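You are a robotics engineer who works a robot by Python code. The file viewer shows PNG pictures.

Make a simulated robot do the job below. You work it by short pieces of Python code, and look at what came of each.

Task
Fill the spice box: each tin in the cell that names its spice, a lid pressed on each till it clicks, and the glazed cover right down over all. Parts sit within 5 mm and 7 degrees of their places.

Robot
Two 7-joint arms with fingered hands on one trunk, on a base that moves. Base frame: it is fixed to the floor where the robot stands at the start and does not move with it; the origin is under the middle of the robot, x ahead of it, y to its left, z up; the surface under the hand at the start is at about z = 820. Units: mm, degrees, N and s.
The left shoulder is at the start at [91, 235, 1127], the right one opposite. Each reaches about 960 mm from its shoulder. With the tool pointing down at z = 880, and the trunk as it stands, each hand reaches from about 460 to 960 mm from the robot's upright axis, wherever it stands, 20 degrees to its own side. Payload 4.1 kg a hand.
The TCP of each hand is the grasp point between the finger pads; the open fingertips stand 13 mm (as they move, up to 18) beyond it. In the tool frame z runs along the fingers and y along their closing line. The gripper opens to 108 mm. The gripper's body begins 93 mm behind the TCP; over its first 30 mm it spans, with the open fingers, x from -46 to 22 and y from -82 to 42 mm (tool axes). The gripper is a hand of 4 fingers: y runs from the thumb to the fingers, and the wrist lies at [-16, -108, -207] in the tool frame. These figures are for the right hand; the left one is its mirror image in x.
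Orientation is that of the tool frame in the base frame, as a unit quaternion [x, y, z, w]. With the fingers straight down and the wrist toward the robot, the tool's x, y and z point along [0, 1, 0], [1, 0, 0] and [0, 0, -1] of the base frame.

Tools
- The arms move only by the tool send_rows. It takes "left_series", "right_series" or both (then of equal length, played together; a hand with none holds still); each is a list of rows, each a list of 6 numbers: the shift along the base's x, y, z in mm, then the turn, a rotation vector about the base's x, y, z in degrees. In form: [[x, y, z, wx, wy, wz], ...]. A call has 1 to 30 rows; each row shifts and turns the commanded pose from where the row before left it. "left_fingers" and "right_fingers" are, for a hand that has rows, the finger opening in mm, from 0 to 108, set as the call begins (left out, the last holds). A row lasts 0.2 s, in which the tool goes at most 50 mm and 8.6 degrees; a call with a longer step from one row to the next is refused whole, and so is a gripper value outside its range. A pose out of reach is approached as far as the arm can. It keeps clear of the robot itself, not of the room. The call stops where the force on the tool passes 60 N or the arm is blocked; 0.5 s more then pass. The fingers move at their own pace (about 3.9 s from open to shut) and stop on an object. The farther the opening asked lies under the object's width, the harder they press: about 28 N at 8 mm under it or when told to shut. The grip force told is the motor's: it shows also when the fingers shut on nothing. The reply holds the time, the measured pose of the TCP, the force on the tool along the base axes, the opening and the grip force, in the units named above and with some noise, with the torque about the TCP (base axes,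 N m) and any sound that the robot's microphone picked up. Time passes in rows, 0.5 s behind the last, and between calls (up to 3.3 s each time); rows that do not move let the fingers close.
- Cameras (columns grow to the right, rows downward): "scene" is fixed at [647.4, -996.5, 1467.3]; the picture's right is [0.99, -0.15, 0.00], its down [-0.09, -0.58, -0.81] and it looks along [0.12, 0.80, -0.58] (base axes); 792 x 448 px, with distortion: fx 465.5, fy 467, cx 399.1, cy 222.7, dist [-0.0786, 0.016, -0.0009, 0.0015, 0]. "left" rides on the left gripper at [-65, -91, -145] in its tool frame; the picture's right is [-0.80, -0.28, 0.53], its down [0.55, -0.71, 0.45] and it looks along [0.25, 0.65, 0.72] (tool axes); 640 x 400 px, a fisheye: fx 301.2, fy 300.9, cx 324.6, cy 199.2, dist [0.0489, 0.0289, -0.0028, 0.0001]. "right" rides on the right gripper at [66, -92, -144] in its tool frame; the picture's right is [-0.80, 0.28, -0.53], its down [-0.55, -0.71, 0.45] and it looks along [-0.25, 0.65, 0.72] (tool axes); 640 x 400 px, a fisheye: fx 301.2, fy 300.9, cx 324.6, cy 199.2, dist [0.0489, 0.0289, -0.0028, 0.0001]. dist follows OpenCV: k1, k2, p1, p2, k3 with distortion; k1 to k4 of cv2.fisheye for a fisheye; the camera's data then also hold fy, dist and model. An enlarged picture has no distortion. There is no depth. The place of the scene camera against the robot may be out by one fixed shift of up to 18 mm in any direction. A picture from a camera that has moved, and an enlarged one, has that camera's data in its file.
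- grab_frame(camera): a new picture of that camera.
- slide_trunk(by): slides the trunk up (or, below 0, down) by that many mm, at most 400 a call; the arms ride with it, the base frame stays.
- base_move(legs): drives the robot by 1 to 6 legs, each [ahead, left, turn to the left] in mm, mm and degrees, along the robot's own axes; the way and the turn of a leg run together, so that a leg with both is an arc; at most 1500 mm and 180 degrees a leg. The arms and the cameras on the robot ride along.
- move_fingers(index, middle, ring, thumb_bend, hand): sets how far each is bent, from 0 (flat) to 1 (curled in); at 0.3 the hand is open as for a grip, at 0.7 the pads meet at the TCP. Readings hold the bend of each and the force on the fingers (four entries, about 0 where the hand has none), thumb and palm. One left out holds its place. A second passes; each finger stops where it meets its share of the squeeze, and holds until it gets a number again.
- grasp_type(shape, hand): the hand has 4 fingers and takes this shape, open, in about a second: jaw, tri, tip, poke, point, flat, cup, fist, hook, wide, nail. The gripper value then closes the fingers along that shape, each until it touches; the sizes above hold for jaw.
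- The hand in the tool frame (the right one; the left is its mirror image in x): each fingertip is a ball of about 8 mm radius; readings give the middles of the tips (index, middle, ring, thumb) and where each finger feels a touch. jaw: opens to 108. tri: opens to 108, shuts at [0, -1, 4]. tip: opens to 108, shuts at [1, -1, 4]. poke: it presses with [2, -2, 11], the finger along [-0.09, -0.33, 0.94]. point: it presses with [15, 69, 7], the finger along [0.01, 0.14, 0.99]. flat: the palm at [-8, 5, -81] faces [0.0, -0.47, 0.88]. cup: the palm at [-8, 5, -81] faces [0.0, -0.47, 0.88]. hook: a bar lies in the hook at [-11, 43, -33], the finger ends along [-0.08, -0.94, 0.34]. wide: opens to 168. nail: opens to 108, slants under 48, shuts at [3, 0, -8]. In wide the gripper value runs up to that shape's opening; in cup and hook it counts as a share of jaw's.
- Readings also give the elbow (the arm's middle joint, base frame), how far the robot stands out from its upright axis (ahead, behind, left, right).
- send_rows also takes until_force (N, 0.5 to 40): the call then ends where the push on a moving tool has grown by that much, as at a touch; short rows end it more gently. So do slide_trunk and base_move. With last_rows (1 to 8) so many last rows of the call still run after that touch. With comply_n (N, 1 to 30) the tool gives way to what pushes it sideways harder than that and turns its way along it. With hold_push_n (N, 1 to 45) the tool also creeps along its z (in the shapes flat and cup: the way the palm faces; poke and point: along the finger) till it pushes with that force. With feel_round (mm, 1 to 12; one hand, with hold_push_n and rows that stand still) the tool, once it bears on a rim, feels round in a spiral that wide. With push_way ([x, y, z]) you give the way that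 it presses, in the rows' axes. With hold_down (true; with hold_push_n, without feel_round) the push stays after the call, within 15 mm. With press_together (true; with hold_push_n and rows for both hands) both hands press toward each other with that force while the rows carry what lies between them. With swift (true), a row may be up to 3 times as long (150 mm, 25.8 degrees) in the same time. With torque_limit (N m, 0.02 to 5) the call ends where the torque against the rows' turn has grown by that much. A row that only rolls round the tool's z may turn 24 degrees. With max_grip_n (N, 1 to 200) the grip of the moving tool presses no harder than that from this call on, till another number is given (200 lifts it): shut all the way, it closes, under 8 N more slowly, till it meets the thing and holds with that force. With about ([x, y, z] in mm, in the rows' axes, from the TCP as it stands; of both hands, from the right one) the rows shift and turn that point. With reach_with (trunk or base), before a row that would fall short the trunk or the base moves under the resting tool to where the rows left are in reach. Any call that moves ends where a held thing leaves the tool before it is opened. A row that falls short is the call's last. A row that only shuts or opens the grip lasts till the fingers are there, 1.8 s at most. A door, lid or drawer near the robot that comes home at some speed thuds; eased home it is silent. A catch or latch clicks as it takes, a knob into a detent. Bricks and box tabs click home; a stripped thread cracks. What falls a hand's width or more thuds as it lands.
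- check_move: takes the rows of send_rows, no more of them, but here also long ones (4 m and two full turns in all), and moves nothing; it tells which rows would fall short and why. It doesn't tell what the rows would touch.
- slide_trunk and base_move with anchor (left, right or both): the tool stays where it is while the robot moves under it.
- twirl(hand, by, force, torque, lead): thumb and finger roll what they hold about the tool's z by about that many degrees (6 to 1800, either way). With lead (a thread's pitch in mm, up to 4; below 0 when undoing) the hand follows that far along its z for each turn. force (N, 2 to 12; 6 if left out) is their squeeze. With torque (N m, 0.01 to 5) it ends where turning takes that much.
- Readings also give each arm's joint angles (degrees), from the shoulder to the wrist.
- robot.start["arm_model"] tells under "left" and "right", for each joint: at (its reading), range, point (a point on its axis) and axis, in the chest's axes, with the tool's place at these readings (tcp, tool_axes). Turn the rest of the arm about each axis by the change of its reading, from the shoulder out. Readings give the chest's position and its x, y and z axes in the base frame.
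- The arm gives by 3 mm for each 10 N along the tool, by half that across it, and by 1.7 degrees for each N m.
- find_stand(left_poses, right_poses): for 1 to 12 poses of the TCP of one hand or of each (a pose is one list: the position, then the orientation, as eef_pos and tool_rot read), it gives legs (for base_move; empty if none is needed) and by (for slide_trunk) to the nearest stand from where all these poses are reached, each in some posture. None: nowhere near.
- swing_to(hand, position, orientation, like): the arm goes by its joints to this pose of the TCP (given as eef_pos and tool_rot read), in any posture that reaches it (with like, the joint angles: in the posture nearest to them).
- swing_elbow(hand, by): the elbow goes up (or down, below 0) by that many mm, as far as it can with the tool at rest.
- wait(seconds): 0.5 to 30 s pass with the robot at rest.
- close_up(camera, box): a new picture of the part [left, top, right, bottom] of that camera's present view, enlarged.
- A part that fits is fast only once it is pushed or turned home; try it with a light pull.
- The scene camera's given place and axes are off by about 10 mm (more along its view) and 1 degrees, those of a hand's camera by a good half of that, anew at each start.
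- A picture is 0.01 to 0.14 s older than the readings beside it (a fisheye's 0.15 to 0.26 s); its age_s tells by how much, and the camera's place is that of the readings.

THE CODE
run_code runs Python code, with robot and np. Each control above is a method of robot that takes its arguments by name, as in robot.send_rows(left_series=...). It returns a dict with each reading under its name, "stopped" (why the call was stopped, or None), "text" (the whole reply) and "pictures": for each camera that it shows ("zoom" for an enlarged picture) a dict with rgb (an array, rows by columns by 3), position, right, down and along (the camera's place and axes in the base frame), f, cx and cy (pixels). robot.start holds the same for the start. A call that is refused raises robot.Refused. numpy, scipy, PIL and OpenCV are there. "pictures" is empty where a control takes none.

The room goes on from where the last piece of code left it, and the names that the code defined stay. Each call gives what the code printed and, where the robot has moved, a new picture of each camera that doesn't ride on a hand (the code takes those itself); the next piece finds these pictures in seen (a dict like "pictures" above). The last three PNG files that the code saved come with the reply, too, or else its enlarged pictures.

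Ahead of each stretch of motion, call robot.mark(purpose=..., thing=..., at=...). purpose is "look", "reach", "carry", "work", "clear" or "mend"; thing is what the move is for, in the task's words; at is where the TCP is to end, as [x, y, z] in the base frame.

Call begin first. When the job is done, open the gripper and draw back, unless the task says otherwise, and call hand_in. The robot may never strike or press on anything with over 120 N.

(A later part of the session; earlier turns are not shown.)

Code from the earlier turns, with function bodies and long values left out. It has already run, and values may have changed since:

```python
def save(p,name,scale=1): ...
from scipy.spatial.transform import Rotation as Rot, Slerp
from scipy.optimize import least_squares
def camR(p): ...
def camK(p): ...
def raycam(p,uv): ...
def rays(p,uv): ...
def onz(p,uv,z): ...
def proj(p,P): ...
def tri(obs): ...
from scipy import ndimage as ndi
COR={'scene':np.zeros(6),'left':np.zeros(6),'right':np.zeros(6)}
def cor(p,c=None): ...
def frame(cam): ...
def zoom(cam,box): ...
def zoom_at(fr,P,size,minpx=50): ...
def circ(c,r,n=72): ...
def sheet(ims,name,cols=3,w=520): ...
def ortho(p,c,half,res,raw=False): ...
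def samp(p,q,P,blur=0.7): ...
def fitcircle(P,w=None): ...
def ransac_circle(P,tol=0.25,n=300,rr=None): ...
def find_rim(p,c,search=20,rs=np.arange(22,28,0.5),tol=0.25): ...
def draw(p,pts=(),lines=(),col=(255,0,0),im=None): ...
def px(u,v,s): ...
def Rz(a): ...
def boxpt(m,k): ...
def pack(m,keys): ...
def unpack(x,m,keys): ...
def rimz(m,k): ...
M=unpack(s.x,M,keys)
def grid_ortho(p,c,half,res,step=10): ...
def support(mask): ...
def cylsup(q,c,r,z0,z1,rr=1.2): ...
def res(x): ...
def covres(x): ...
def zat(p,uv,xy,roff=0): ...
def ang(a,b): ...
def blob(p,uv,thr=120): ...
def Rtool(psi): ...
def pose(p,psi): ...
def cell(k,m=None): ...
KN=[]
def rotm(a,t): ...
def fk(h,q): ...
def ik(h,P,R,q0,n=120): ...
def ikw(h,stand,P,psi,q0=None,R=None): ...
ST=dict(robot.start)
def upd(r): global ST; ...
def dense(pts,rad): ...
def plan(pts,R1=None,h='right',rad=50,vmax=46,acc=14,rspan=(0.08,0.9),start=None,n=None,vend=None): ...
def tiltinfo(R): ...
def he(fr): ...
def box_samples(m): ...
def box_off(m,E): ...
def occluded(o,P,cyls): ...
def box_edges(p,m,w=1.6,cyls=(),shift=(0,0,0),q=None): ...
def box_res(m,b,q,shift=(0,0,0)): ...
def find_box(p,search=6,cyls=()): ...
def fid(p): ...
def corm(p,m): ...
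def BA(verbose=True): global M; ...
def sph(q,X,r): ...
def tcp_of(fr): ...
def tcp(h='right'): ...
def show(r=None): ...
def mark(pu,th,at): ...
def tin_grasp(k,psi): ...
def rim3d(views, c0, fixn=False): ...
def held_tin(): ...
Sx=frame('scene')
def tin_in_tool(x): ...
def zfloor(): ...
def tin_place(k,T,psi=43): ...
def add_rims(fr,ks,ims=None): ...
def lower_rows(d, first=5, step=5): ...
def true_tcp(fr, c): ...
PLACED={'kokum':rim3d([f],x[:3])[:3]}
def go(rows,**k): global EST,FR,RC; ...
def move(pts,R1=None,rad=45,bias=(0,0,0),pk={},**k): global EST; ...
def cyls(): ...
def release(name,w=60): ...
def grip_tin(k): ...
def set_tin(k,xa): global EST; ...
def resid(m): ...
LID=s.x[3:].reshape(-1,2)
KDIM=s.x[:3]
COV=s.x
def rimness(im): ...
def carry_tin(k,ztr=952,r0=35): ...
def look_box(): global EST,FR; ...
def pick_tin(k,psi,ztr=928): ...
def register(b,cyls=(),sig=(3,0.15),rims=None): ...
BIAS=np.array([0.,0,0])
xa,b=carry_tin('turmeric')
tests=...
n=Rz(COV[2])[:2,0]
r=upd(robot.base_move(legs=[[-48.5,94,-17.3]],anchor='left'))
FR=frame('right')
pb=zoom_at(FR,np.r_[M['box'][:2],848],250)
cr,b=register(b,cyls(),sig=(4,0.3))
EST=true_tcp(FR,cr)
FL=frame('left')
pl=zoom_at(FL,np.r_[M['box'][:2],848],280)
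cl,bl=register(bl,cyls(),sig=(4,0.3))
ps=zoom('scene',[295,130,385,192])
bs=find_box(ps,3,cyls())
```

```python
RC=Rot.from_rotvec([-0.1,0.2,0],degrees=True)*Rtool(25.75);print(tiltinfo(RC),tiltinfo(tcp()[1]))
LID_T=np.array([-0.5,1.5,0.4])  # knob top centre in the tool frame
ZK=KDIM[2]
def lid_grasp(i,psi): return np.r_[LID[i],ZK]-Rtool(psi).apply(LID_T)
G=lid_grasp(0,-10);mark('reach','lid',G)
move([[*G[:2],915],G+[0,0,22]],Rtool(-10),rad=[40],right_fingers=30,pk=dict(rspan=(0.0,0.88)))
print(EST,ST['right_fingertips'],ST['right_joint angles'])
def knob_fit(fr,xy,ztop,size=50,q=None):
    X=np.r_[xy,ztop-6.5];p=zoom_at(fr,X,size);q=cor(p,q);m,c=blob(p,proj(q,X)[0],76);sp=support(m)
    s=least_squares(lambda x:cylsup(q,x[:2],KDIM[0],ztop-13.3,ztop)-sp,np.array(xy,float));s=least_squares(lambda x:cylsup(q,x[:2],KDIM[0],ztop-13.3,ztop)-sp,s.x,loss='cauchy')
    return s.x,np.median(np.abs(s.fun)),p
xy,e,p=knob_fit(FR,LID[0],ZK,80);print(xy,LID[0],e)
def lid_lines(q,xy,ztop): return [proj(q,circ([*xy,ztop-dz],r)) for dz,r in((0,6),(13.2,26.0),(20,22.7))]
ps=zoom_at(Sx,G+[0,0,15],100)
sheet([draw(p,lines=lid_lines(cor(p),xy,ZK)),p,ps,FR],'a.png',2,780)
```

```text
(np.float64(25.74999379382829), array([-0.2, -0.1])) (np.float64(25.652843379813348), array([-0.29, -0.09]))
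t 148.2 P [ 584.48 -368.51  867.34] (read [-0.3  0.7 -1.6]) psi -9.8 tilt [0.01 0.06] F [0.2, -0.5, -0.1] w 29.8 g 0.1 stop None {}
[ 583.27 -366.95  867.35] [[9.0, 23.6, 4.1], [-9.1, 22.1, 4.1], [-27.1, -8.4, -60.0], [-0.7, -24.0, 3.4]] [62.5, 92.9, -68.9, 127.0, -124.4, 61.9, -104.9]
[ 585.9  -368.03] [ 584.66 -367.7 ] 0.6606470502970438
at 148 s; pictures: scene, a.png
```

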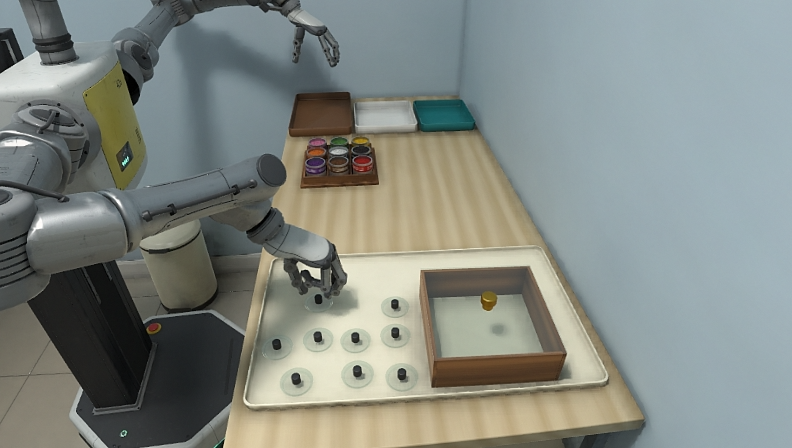

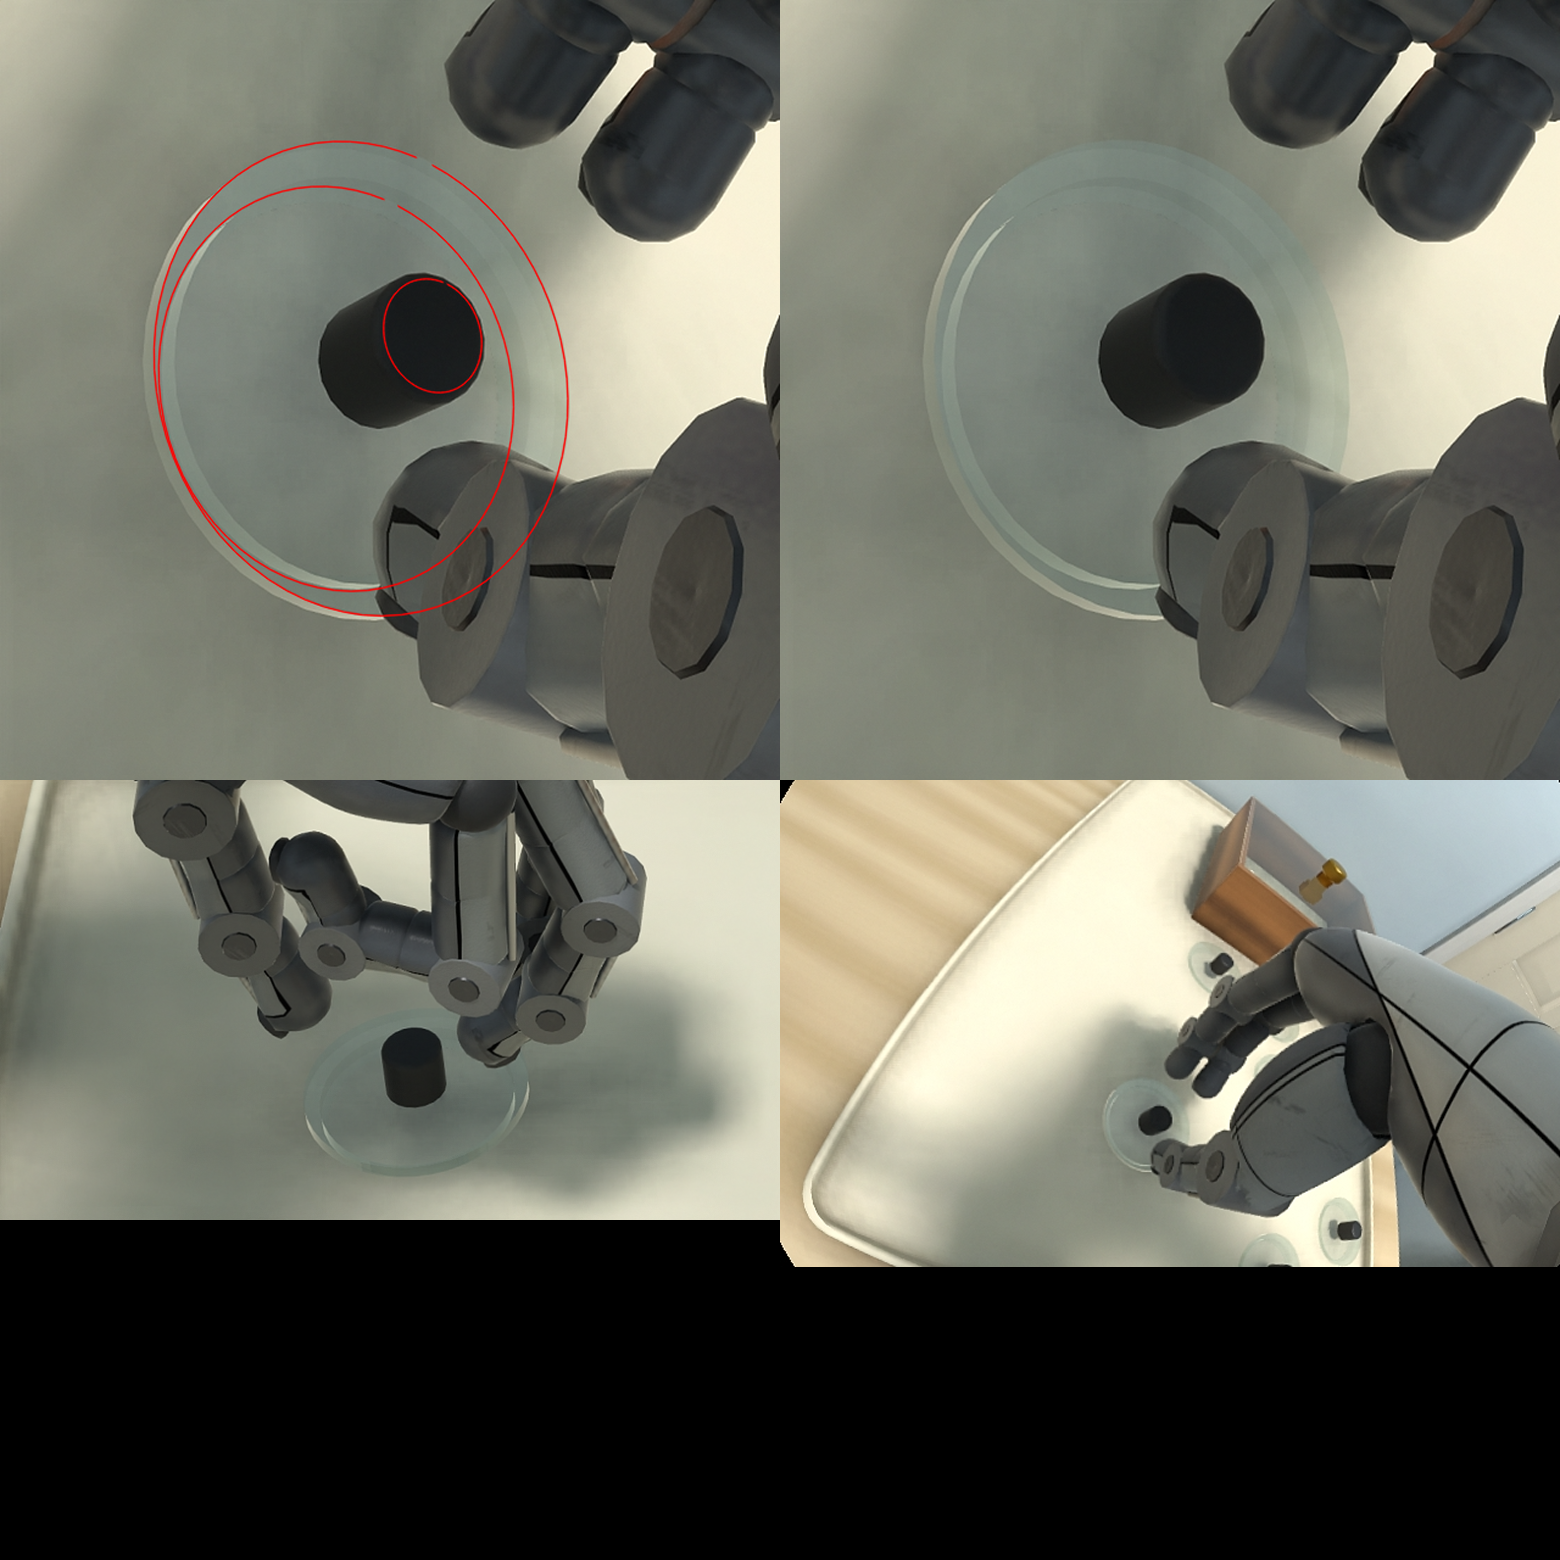

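```python
EST=tcp()[0]-np.r_[xy-LID[0],0];LID_T=np.array([0.1,1.3,0.6]);G=lid_grasp(0,-10)
move([G+[0,0,12],G],rad=10,pk=dict(acc=7),right_fingers=26)
r=go([[0]*6],right_fingers=0,max_grip_n=12);print(ST['right_fingertips'],ST['right_finger forces'])
P,R=tcp();K=P+R.apply(LID_T)
p=zoom_at(FR,K-[0,0,10],80);ps=zoom_at(Sx,G,90)
sheet([draw(p,lines=lid_lines(cor(p),K[:2],K[2])),p,draw(ps,lines=lid_lines(cor(ps),LID[0],ZK)),ps],'a.png',2,780)
```

```text
t 149.5 P [ 583.18 -367.73  845.49] (read [ 0.5  0.1 -1.3]) psi -9.9 tilt [-0.05  0.03] F [0.9, 0.0, 1.6] w 27.6 g 0.0 stop None {'right_touch': [[11.9, 21.0, 13.6], [-13.5, 18.4, 11.9], None, None]}
t 152.2 P [ 583.44 -367.16  846.28] (read [-0.  -0.2 -1.7]) psi -9.7 tilt [-0.02  0.14] F [-0.4, 0.3, 1.2] w 3.4 g 12.1 stop None {'left_mean force': [0.05, 0.01, -0.06], 'right_mean force': [-0.71, -0.14, 2.89], 'right_touch': [[5.4, 9.1, 4.7], [-5.6, 6.7, 4.9], None, [0.9, -4.2, 5.5]]}
[[9.0, 12.0, 3.9], [-9.2, 9.6, 3.3], [-26.9, -8.2, -63.8], [1.1, -8.8, 3.6]] [5.4, 4.2, 0.0, 0.0, 12.7, 0.0]
at 152 s; pictures: scene, a.png
```

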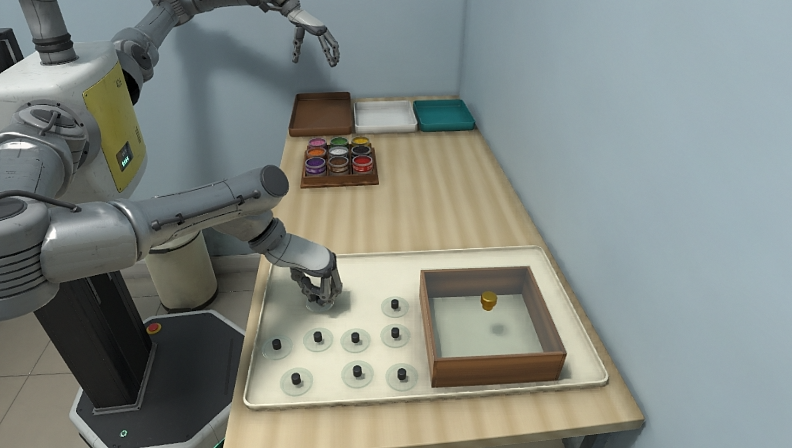

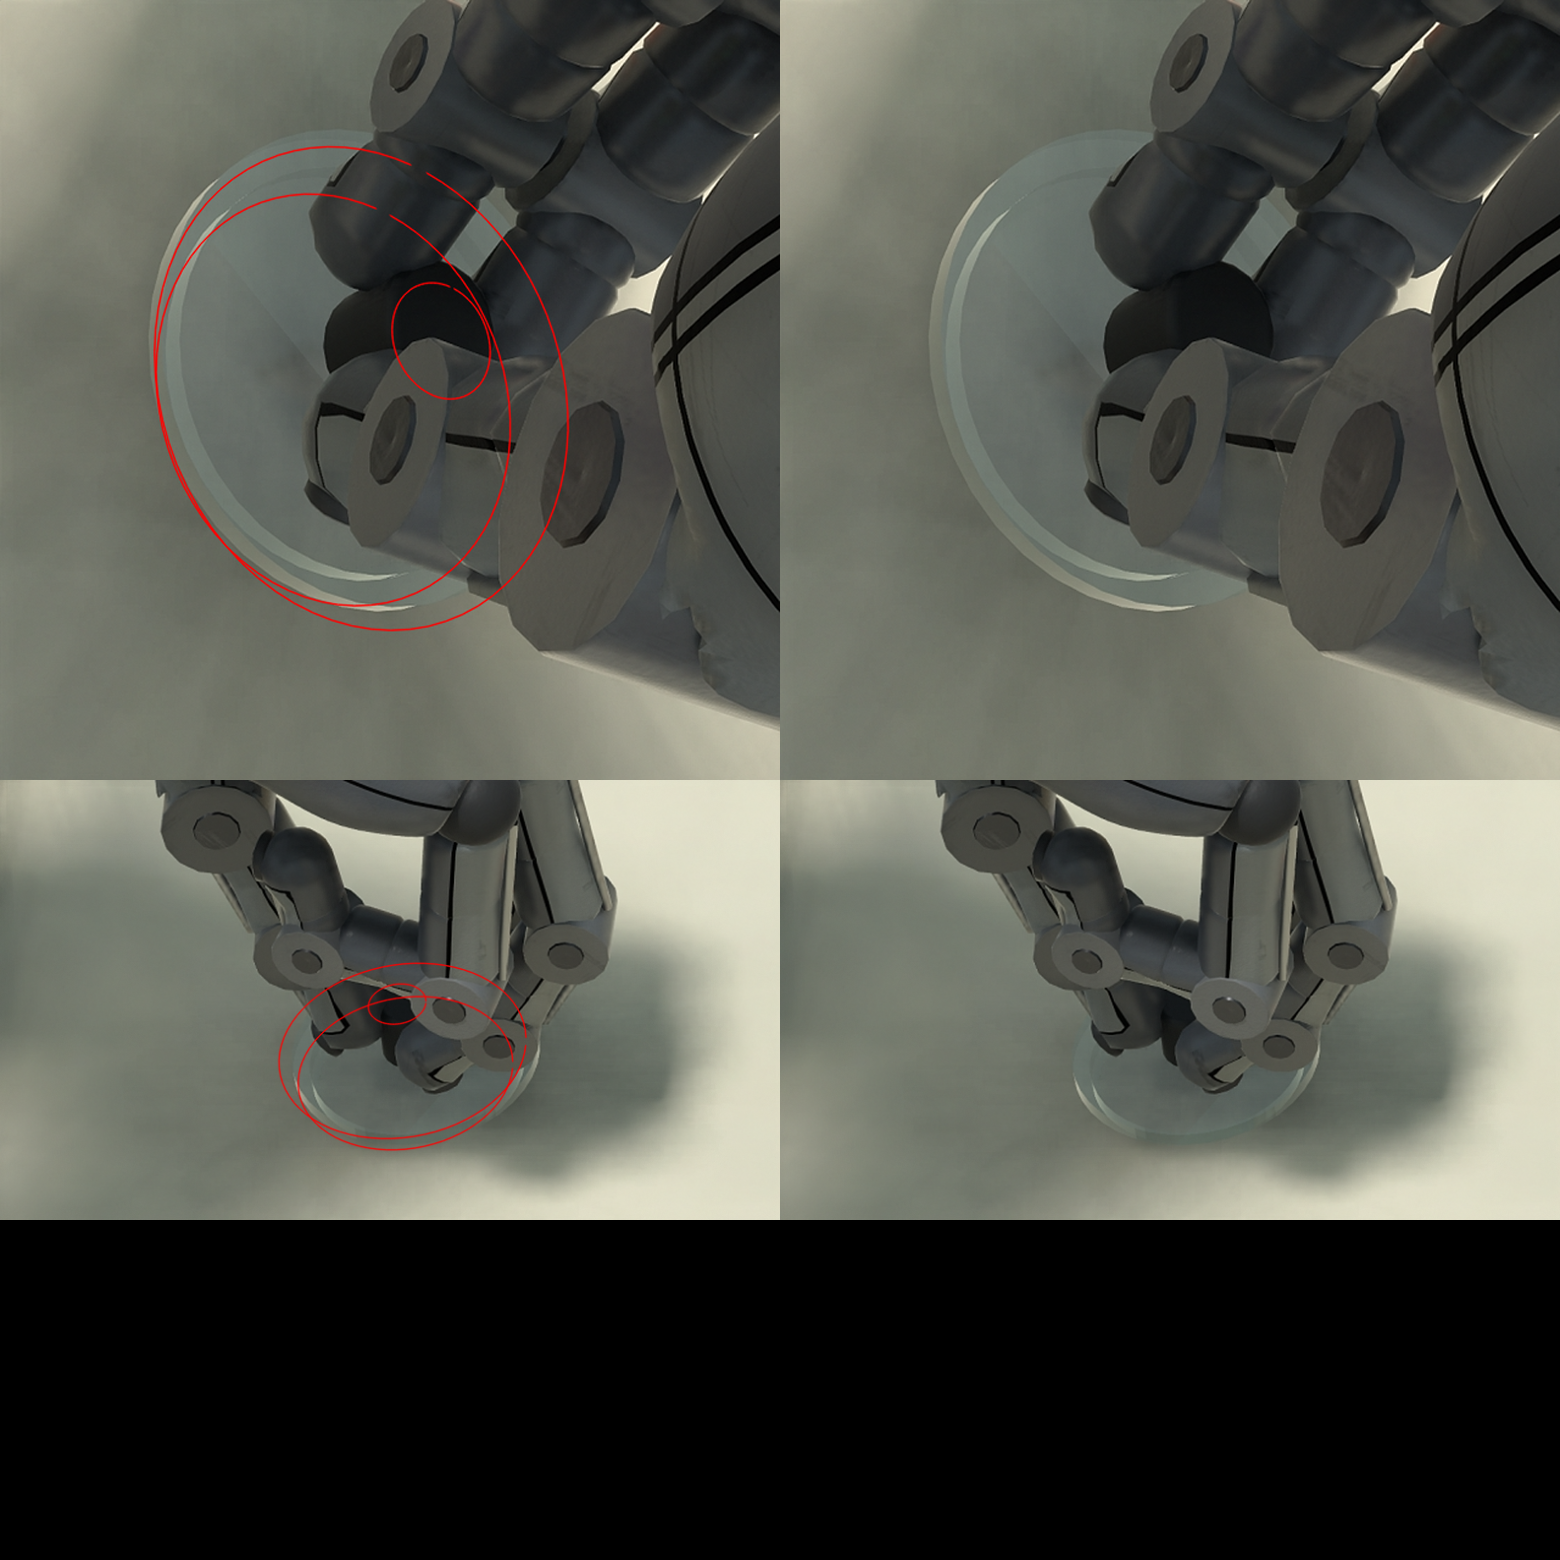

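```python
RF,TF=26.1,2.0
def lid_axes(x):
    return Rot.from_rotvec(np.radians([-x[4],x[3],0])).as_matrix()
def lid_sil(q,x,t,dr=0.):
    A=lid_axes(x);rad=np.c_[np.cos(t),np.sin(t),0*t]@A.T
    near=((q['position']-(x[:3]+RF*rad))*rad).sum(1)>0
    base=x[:3]-np.outer(near*TF,A[:,2])
    return base,rad,near
def lid_edges(p,q,x,w=1.5,thr=0.35):
    t=np.linspace(0,2*np.pi,120,endpoint=False);base,rad,near=lid_sil(q,x,t);d=np.arange(-w,w+.01,0.05)
    P=base[:,None]+rad[:,None]*(RF+d)[None,:,None]
    tang=np.cross(rad,lid_axes(x)[:,2])
    v=np.mean([samp(p,q,P+tang[:,None]*s_) for s_ in(-.6,-.3,0,.3,.6)],0)
    gr=np.linalg.norm(ndi.gaussian_filter1d(v,2.5,axis=1,order=1),axis=-1);gr=np.nan_to_num(gr)
    out=[];nr=[]
    for i in range(len(t)):
        g=gr[i]-np.median(gr[i]);pk=[j for j in range(3,len(d)-3) if g[j]>=g[j-1] and g[j]>g[j+1] and g[j]>max(thr,0.25*g.max())]
        if pk: out.append(P[i,pk[-1]]);nr.append(near[i])
    return dict(p=p,q=q,uv=proj(q,np.array(out)),near=np.array(nr))
def lid_res(x,e):
    n=lid_axes(x)[:,2];q=e['q'];d=rays(q,e['uv']);c=x[:3]-np.outer(e['near']*TF,n)
    t=((c-q['position'])@n)/(d@n);return np.linalg.norm(q['position']+d*t[:,None]-c,axis=1)-RF
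def lid_fit(views,x0,sig=(3,3,0.3,0.1,0.1),ws=(2.5,1.2,0.7)):
    x=np.array(x0,float)
    for w in ws:
        E=[lid_edges(p,q,x,w) for p,q in views]
        fun=lambda x:np.concatenate([lid_res(x,e)/0.15 for e in E]+[(x-x0)/np.array(sig)])
        for fs in (w*3,1): x=least_squares(fun,x,loss='cauchy',f_scale=fs,x_scale='jac').x
    for e in E:
        k=np.abs(lid_res(x,e))<0.3;e['uv']=e['uv'][k];e['near']=e['near'][k]
    return x,E
def lid_draw(e,x):
    A=lid_axes(x);q=e['q']
    return draw(e['p'],e['uv'],[proj(q,circ([0,0,z],r_)@A.T+x[:3]) for z,r_ in((0,6.85),(12.2,6.85))],col=(255,0,0))
x0=np.r_[(P+R.apply([0.3,3.2,0]))[:2],ZK-13.2+0.3,0,0]
x,E=lid_fit([(p,cor(p))],x0);print(x,len(E[0]['uv']),R.inv().apply(x[:3]-P))
x5,E5=lid_fit([(p,cor(p))],x,sig=(3,3,3,3,3),ws=(0.7,));print(x5,len(E5[0]['uv']),R.inv().apply(x5[:3]-P))
xs,Es=lid_fit([(ps,cor(ps))],np.r_[x[:2],ZK-13.2,0,0],sig=(3,3,0.02,.1,.1));print(xs,len(Es[0]['uv']))
sheet([lid_draw(E[0],x),lid_draw(Es[0],xs)],'a.png',2,780)
```

```text
[ 587.34 -367.67  831.45   -1.35    0.54] 75 [ 0.13  3.94 14.83]
[ 587.38 -367.7   831.38   -1.45    0.63] 77 [ 0.1   3.98 14.9 ]
[ 587.48 -367.85  831.75   -0.29    0.05] 54
at 152 s; pictures: a.png
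```

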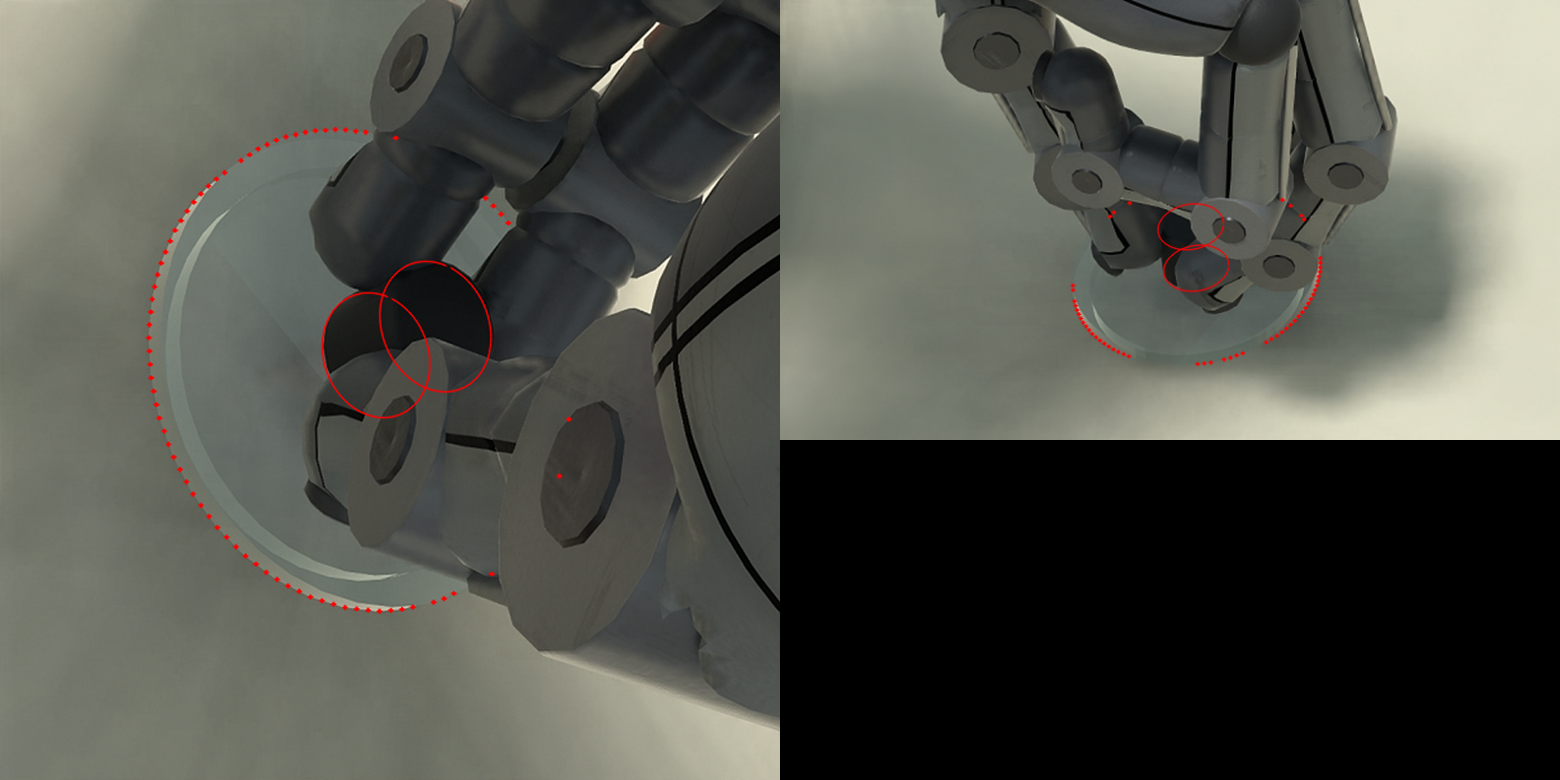

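```python
EE=[]
for i,p_,_ in KN:
    if i in (3,4,5,7) :
        q=corm(p_,M);xx,E_=lid_fit([(p_,q)],np.r_[LID[i],ZK-13.2,0,0],sig=(3,3,.01,.01,.01),ws=(1.2,0.7));EE.append((i,E_[0]))
def fun(v):
    global RF,TF
    RF,TF=v[:2];return np.concatenate([lid_res(np.r_[LID[i]+v[3:5],v[2],0,0],e) for i,e in EE])
s=least_squares(fun,[26.1,2,ZK-13.2,0,0],loss='cauchy',f_scale=.15);fun(s.x);print(s.x,np.std(s.fun));ZL=s.x[2]
x5,E5=lid_fit([(p,cor(p))],x,sig=(3,3,3,3,3),ws=(1.0,0.7,));print(x5,len(E5[0]['uv']),R.inv().apply(x5[:3]-P))
LT=R.inv().apply(x5[:3]-P)
PSL=10
def carry_lid(k,LT,ztr=925):
    D=PLACED[k]+[0,0,TF]-Rtool(PSL).apply(LT)
    mark('carry','lid for the %s tin'%k,D)
    move([[*EST[:2],ztr],[*D[:2],935],D+[0,0,15]],Rtool(PSL),rad=[45,30],bias=BIAS,pk=dict(rspan=(0.1,0.9)))
    print(ST['right_joint angles']);return D
BIAS=np.array([0,-0.6,0.3]);EST=EST+[0,0,0.]
D=carry_lid('kokum',LT)
P,R=tcp();L=P+R.apply(LT);p=zoom_at(FR,L-[0,0,8],95)
f=find_rim(p,PLACED['kokum'],4,[23.4],0.3);print('rim',f['c']-PLACED['kokum'],f['r'],f['n'])
x5,E5=lid_fit([(p,cor(p))],np.r_[L,0,0],sig=(1,1,1,3,3),ws=(1.2,0.7,));print(x5,len(E5[0]['uv']),R.inv().apply(x5[:3]-P),'lid-rim',x5[:3]-f['c'])
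FL=frame('left')
sheet([draw(p,f['uv'],col=(0,255,255),im=lid_draw(E5[0],x5)),p,zoom_at(FL,L-[0,0,8],100),zoom_at(Sx,L,80,30)],'a.png',2,780)
```

```text
[ 26.02   3.03 832.15   0.27   0.07] 0.07114458886254907
[ 587.38 -367.71  831.88   -0.68   -0.01] 76 [ 0.09  3.98 14.4 ]
t 156.9 P [575.32 103.05 906.67] (read [-0.  -0.5 -1.7]) psi 10.0 tilt [-0.15  0.18] F [0.4, -0.5, -0.1] w 4.2 g 12.3 stop None {'right_touch': [[6.5, 8.3, 4.3], [-5.1, 5.9, 5.2], None, [1.0, -4.6, 4.1]]}
[88.3, 23.4, -70.5, 103.8, -126.6, 91.5, -90.9]
rim [-0.58 -2.15  0.  ] 23.476996633295997 77
[578.89 104.02 892.53  -0.71   0.13] 71 [ 0.28  3.71 14.14] lid-rim [ 0.08  1.76 18.26]
at 157 s; pictures: scene, a.png
```

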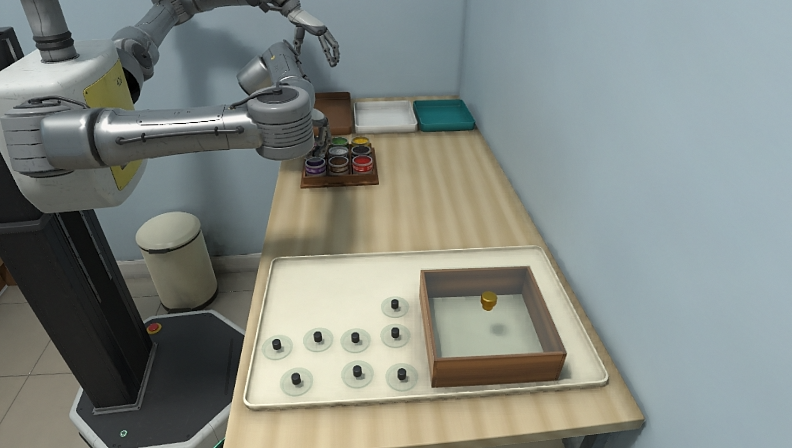

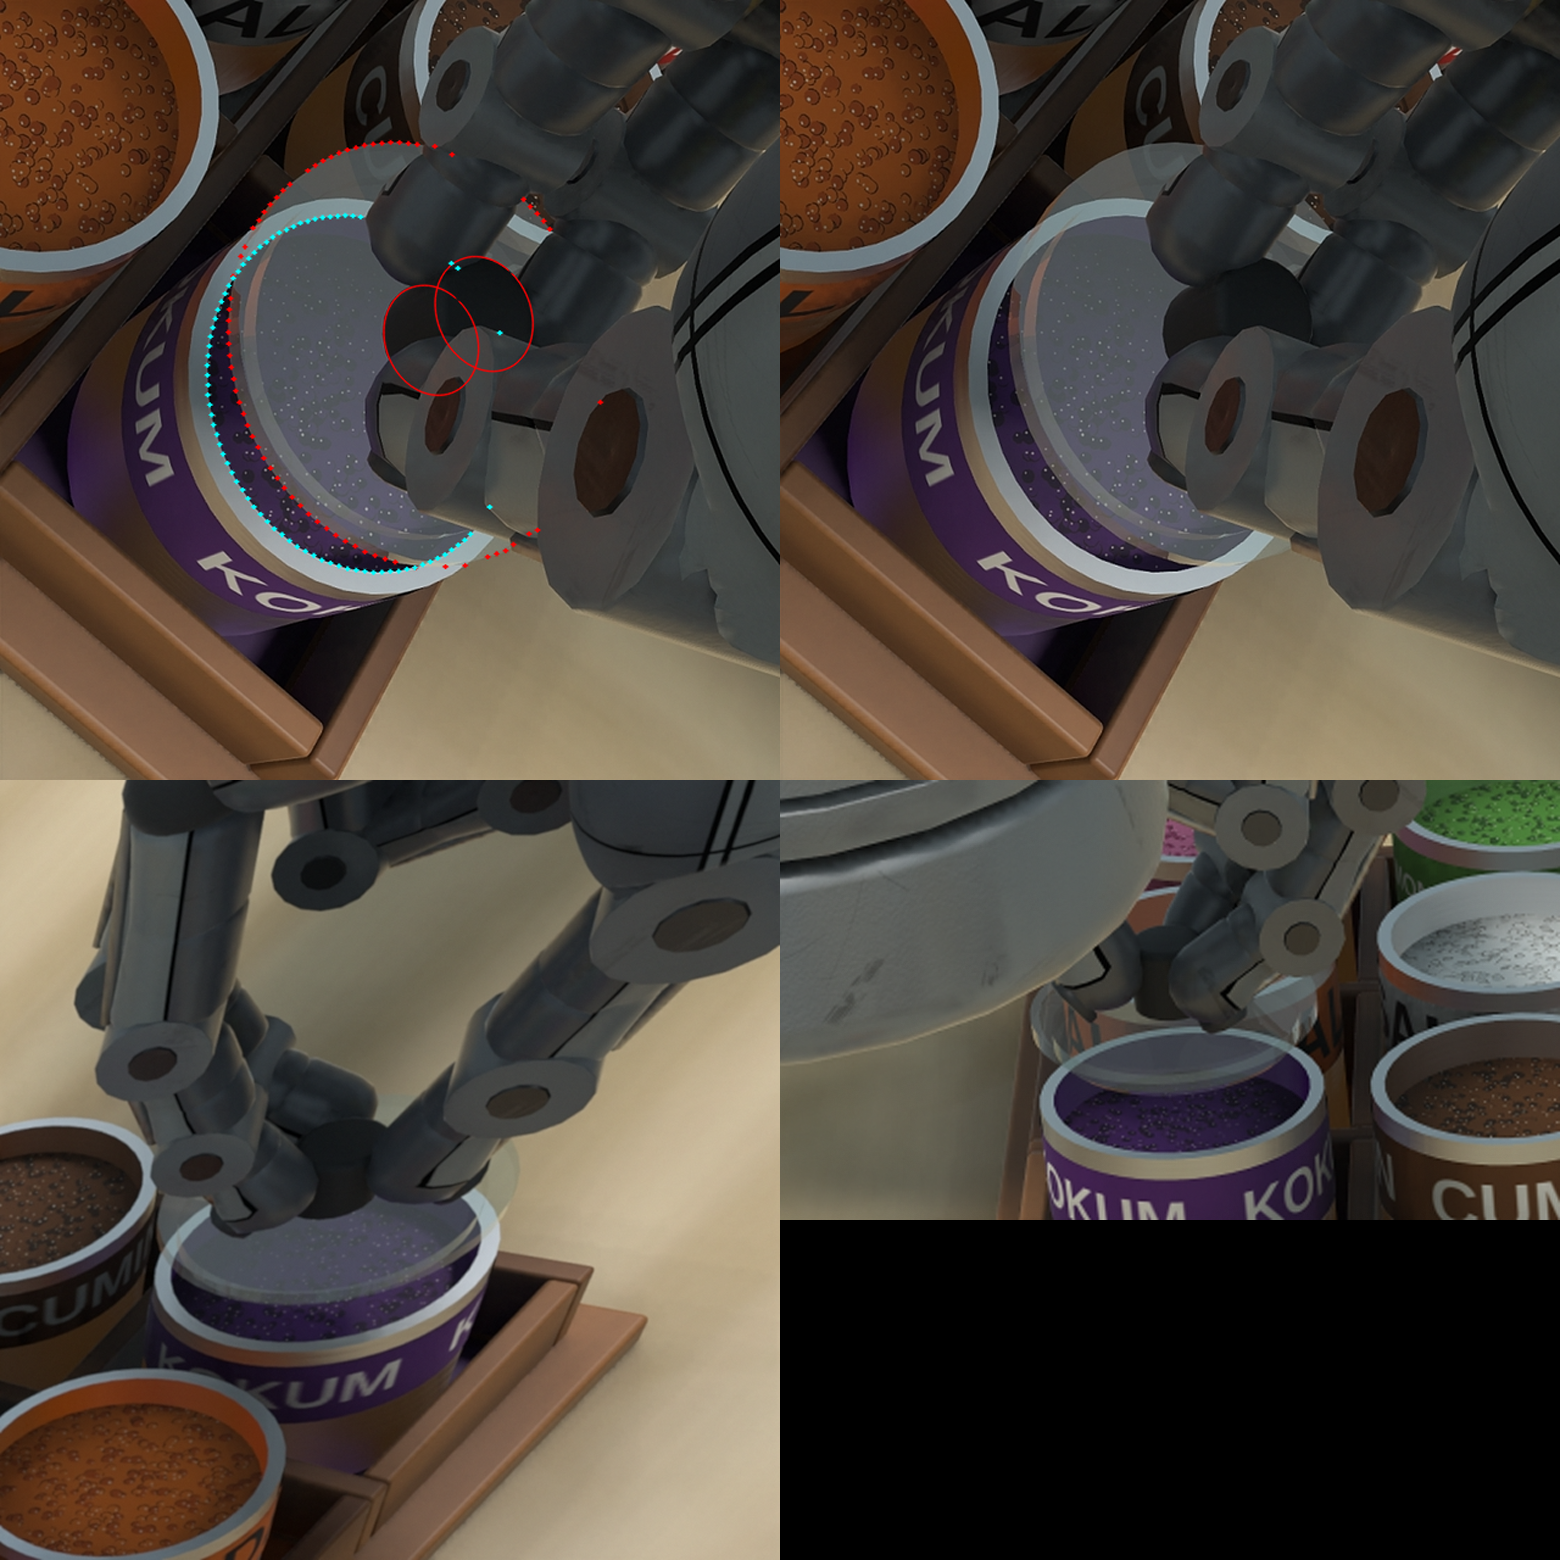

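```python
LIDDED={}
def look_lid(k,LT,pic='a.png'):
    global EST,FR
    FR=frame('right');cy=cyls();P,R=tcp()
    rims={n:c for n,c in PLACED.items()}
    pb=zoom_at(FR,np.r_[M['box'][:2],860],240);b=find_box(pb,4,cy);cr,b=register(b,cy,rims=rims)
    t=true_tcp(FR,cr);L=t+R.apply(LT);p=zoom_at(FR,P+R.apply(LT)-[0,0,6],90);q=cor(p,cr)
    x,E=lid_fit([(p,q)],np.r_[L,0,0],sig=(1,1,1,3,3),ws=(1.5,0.7,));print('  right lid',x,len(E[0]['uv']),'in tool',R.inv().apply(x[:3]-t),'true-EST',t-EST)
    ims=[lid_draw(E[0],x)]
    try:
        f=find_rim(p,PLACED[k],4,[23.4],0.3);f['q']=q;a_,b_,r_=fitcircle(onz(q,f['uv'],PLACED[k][2]));print('  rim seen',np.array([a_,b_])-PLACED[k][:2],round(r_,2),f['n'])
    except Exception as e: print(e)
    FL=frame('left');pl=zoom_at(FL,np.r_[M['box'][:2],860],270);bl=find_box(pl,4,cy);cl,bl=register(bl,cy,rims=rims)
    p2=zoom_at(FL,x[:3],85);q2=cor(p2,cl);p3=zoom_at(Sx,x[:3],70,30)
    try:
        xa,E=lid_fit([(p,q),(p2,q2),(p3,cor(p3))],x,sig=(1,1,1,3,3),ws=(0.8,0.6));print('  all lid',xa,[len(e['uv']) for e in E]);ims+=[lid_draw(e,xa) for e in E[1:]]
    except Exception as e: print(e);xa=x;ims+=[p2,p3]
    sheet(ims,pic,3,520);EST=t
    print('  lid - seat',x[:3]-PLACED[k]-[0,0,TF],xa[:3]-PLACED[k]-[0,0,TF])
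    return (x+xa)/2
x=look_lid('kokum',LT)
d=PLACED['kokum']+[0,0,TF]-x[:3];print(d);assert np.abs(d[:2]).max()<3
r=go(lower_rows(d-[0,0,0.5],first=4,step=3),until_force=5);print(r['text'].split('chest axes')[1])
x=look_lid('kokum',LT,'b.png')
```

```text
reg right dpos [ 0.28  2.21 -0.57] drot [-0.05 -0.15 -0.03] 78 7 rms 0.24
  right lid [579.54 106.07 892.25  -0.84   0.13] 71 in tool [ 0.27  3.75 14.12] true-EST [ 0.45  1.49 -0.31]
  rim seen [-0.02 -0.03] 23.46 75
  reg left dpos [-0.29  0.11  0.18] drot [-0.08 -0.19  0.04] 68 9 rms 0.24
  all lid [579.57 105.96 892.08  -0.94  -0.49] [68, 62, 72]
  lid - seat [ 0.16  1.68 14.96] [ 0.19  1.56 14.78]
[ -0.17  -1.62 -14.87]
t 158.8 P [575.65 100.93 891.64] (read [-1.7  1.  -0.2]) psi 10.1 tilt [-0.12  0.17] F [0.2, -0.7, 3.8] w 4.3 g 12.3 stop None {'right_touch': [[5.8, 9.4, 4.7], [-6.0, 5.9, 5.1], None, [2.2, -5.6, 6.1]]}
: [[0.9988, 0.0496, -0.0034], [-0.0496, 0.9988, -0.0021], [0.0033, 0.0023, 1.0]]
  reg right dpos [-0.76  1.43  0.52] drot [ 0.03 -0.11 -0.09] 70 6 rms 0.19
  right lid [578.42 103.78 878.6   -0.67   1.6 ] 80 in tool [ 0.84  3.57 13.71] true-EST [-0.68 -1.2   1.3 ]
  rim seen [ 1.12 -2.29] 24.12 52
  reg left dpos [-0.34  0.25  0.04] drot [-0.14 -0.2   0.05] 73 8 rms 0.24
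  all lid [578.67 103.71 878.04  -0.88   2.2 ] [77, 70, 41]
  lid - seat [-0.96 -0.62  1.3 ] [-0.71 -0.69  0.74]
at 159 s; pictures: scene, a.png, b.png
```

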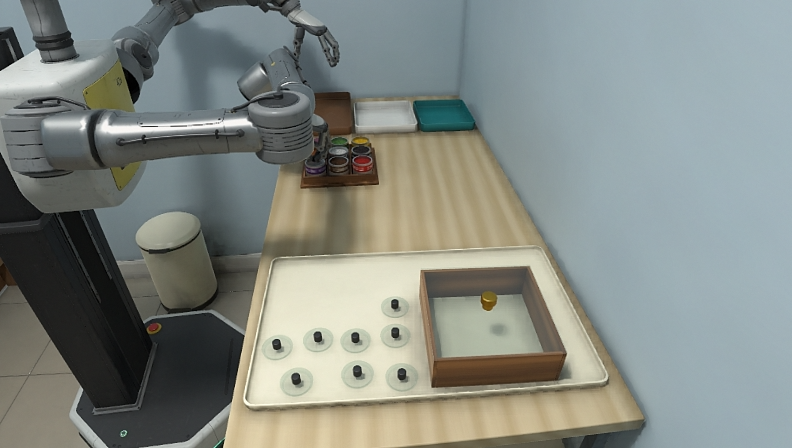

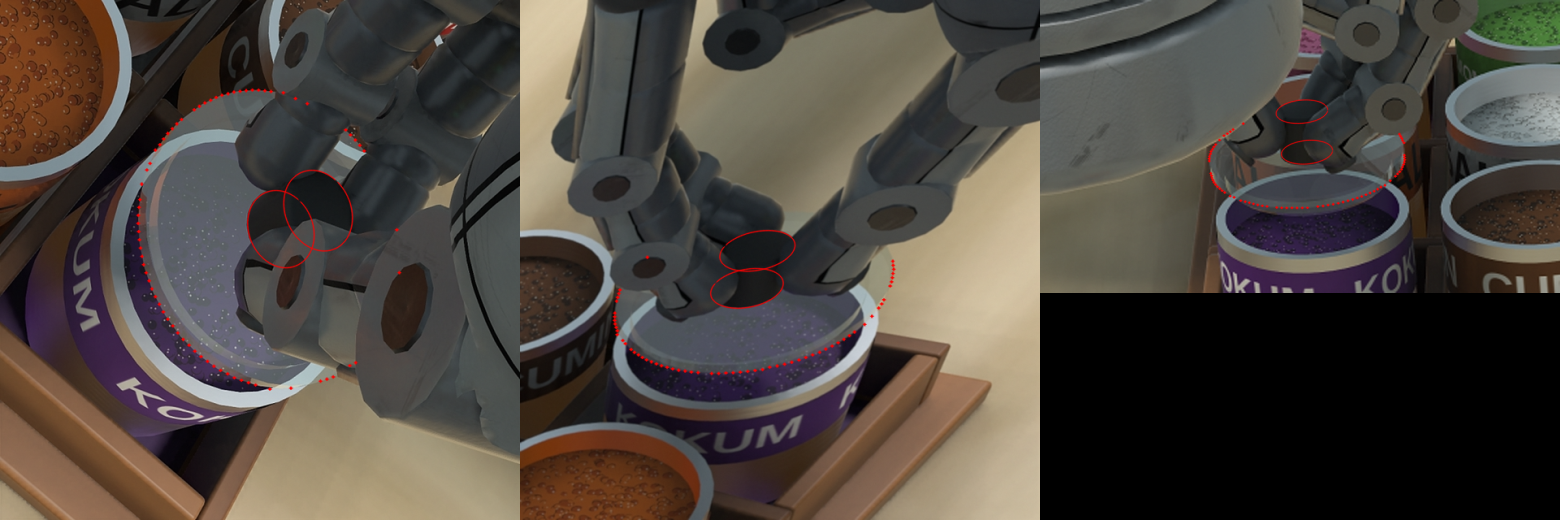

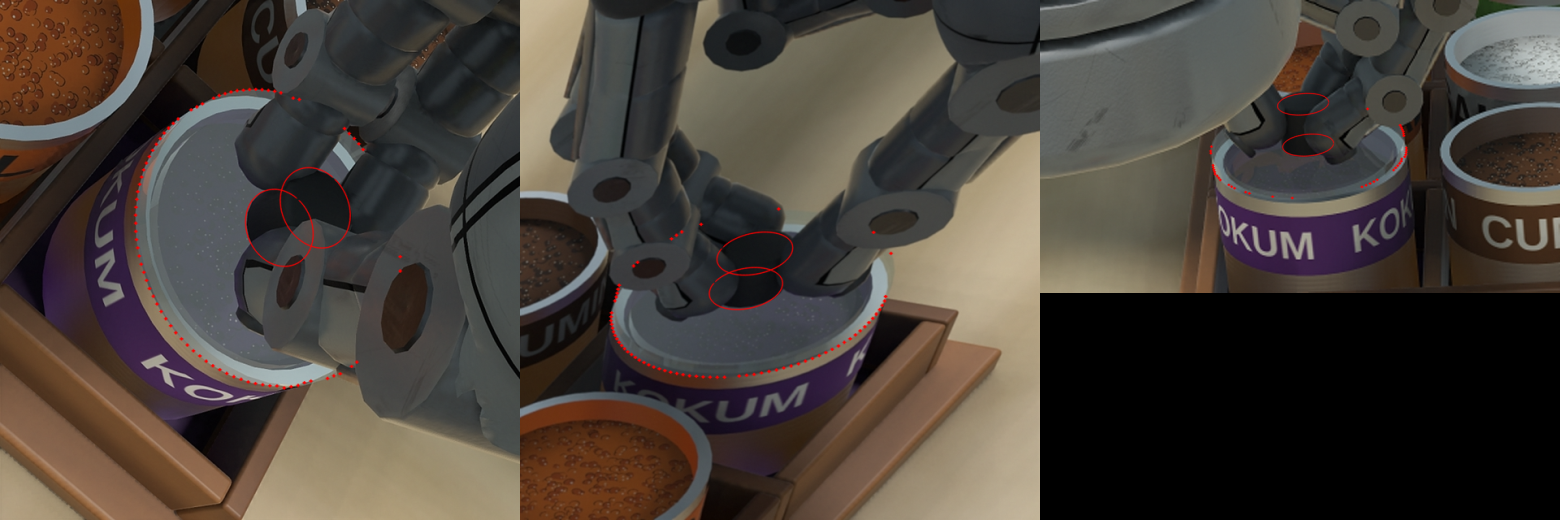

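```python
mark('work','lid on the kokum tin',EST-[0,0,2])
r=go([[0.5,0.5,-0.5,0,0,0],[0.1,0.1,-1,0,0,0]]+[[0,0,-1,0,0,0]]*3+[[0]*6],until_force=20);print(r['text'].split('chest axes')[1]);print(r['right_ft_torque'])
x=look_lid('kokum',LT,'b.png')
```

```text
t 160.5 P [574.96 101.95 889.63] (read [-0.5 -0.1  0.2]) psi 10.0 tilt [-0.33  0.23] F [-0.6, -1.6, 10.6] w 5.3 g 11.9 stop None {'right_touch': [[5.9, 7.8, 4.1], [-4.7, 5.4, 4.2], None, [3.0, -8.3, 7.3]], 'heard': 'snap'}
: [[0.9988, 0.0496, -0.0028], [-0.0496, 0.9988, -0.0018], [0.0027, 0.002, 1.0]]
heard: snap
[0.0, 0.17, -0.01]
  reg right dpos [-0.17  0.94  1.21] drot [-0.01 -0.21  0.  ] 72 6 rms 0.21
  right lid [578.95 104.07 877.29  -0.42   0.05] 77 in tool [ 0.47  3.87 13.87] true-EST [-0.37 -0.01  3.36]
  rim seen [ 0.93 -1.78] 24.45 55
  reg left dpos [ 0.3  -0.28 -0.17] drot [-0.1  -0.1   0.05] 69 8 rms 0.23
  all lid [578.91 104.09 877.23  -0.19   0.19] [77, 70, 74]
  lid - seat [-0.43 -0.33 -0.01] [-0.47 -0.31 -0.07]
at 160 s; pictures: scene, b.png
```

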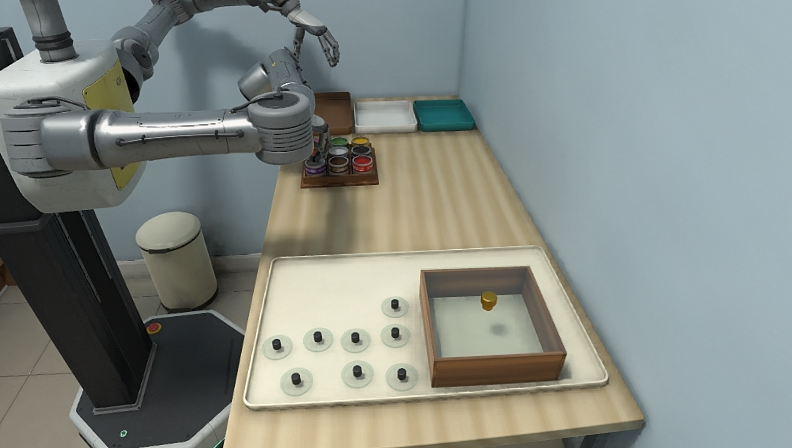

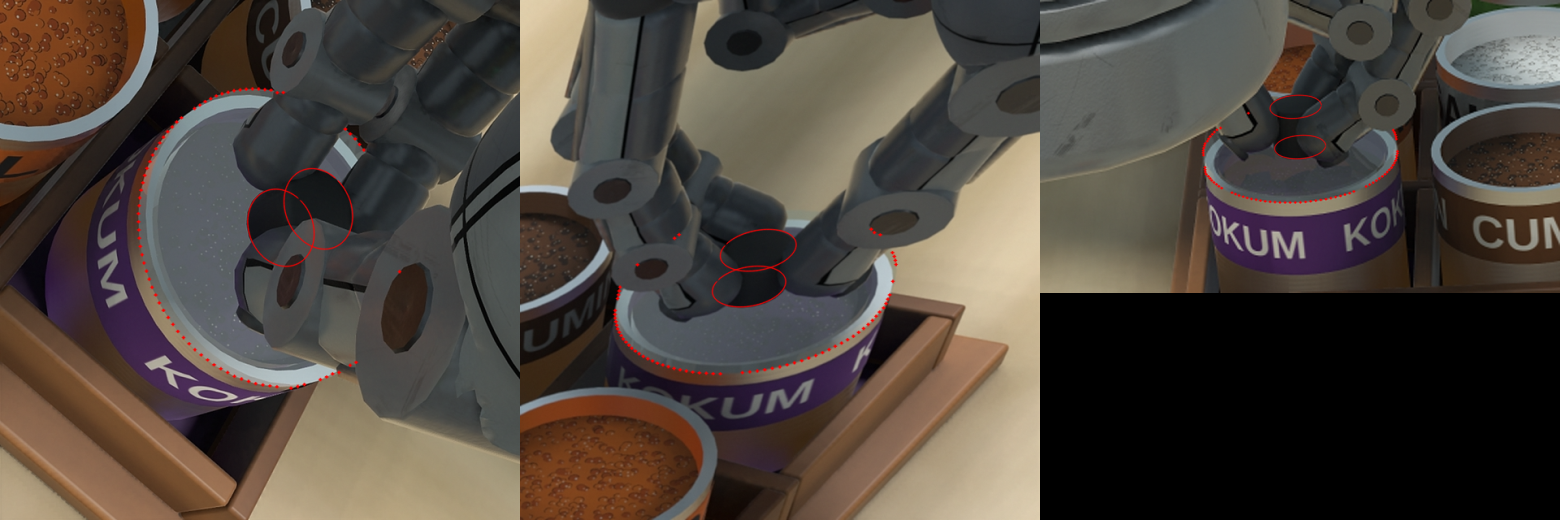

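```python
EST=EST-[0,0,3.3]
L=x[:3].copy();pa=zoom_at(Sx,L-[0,0,12],70,30)
r=go([[0,0,2,0,0,0],[0,0,2.5,0,0,0],[0,0,2.3,0,0,0],[0]*6,[0]*6]);print(r['text'].split('chest axes')[1])
pb_=zoom_at(Sx,L-[0,0,12],70,30)
ln=[proj(cor(pa),circ(PLACED['kokum']-[0,0,z],26.2)[36:]) for z in(0,4,22)]
sheet([draw(pa,lines=ln),draw(pb_,lines=ln)],'a.png',2,780)
```

```text
t 162.0 P [577.01 103.5  891.2 ] (read [-2.4 -1.6 -0.5]) psi 9.9 tilt [-0.05  0.26] F [-0.2, 0.3, -0.6] w 4.2 g 12.0 stop None {'left_mean force': [0.14, 0.02, 0.02], 'right_mean force': [-0.16, 0.15, -0.59], 'right_touch': [[5.4, 8.3, 4.1], [-4.9, 5.7, 5.7], None, [0.2, -4.0, 4.2]]}
: [[0.9988, 0.0496, -0.0037], [-0.0497, 0.9988, -0.0022], [0.0036, 0.0024, 1.0]]
at 162 s; pictures: scene, a.png
```

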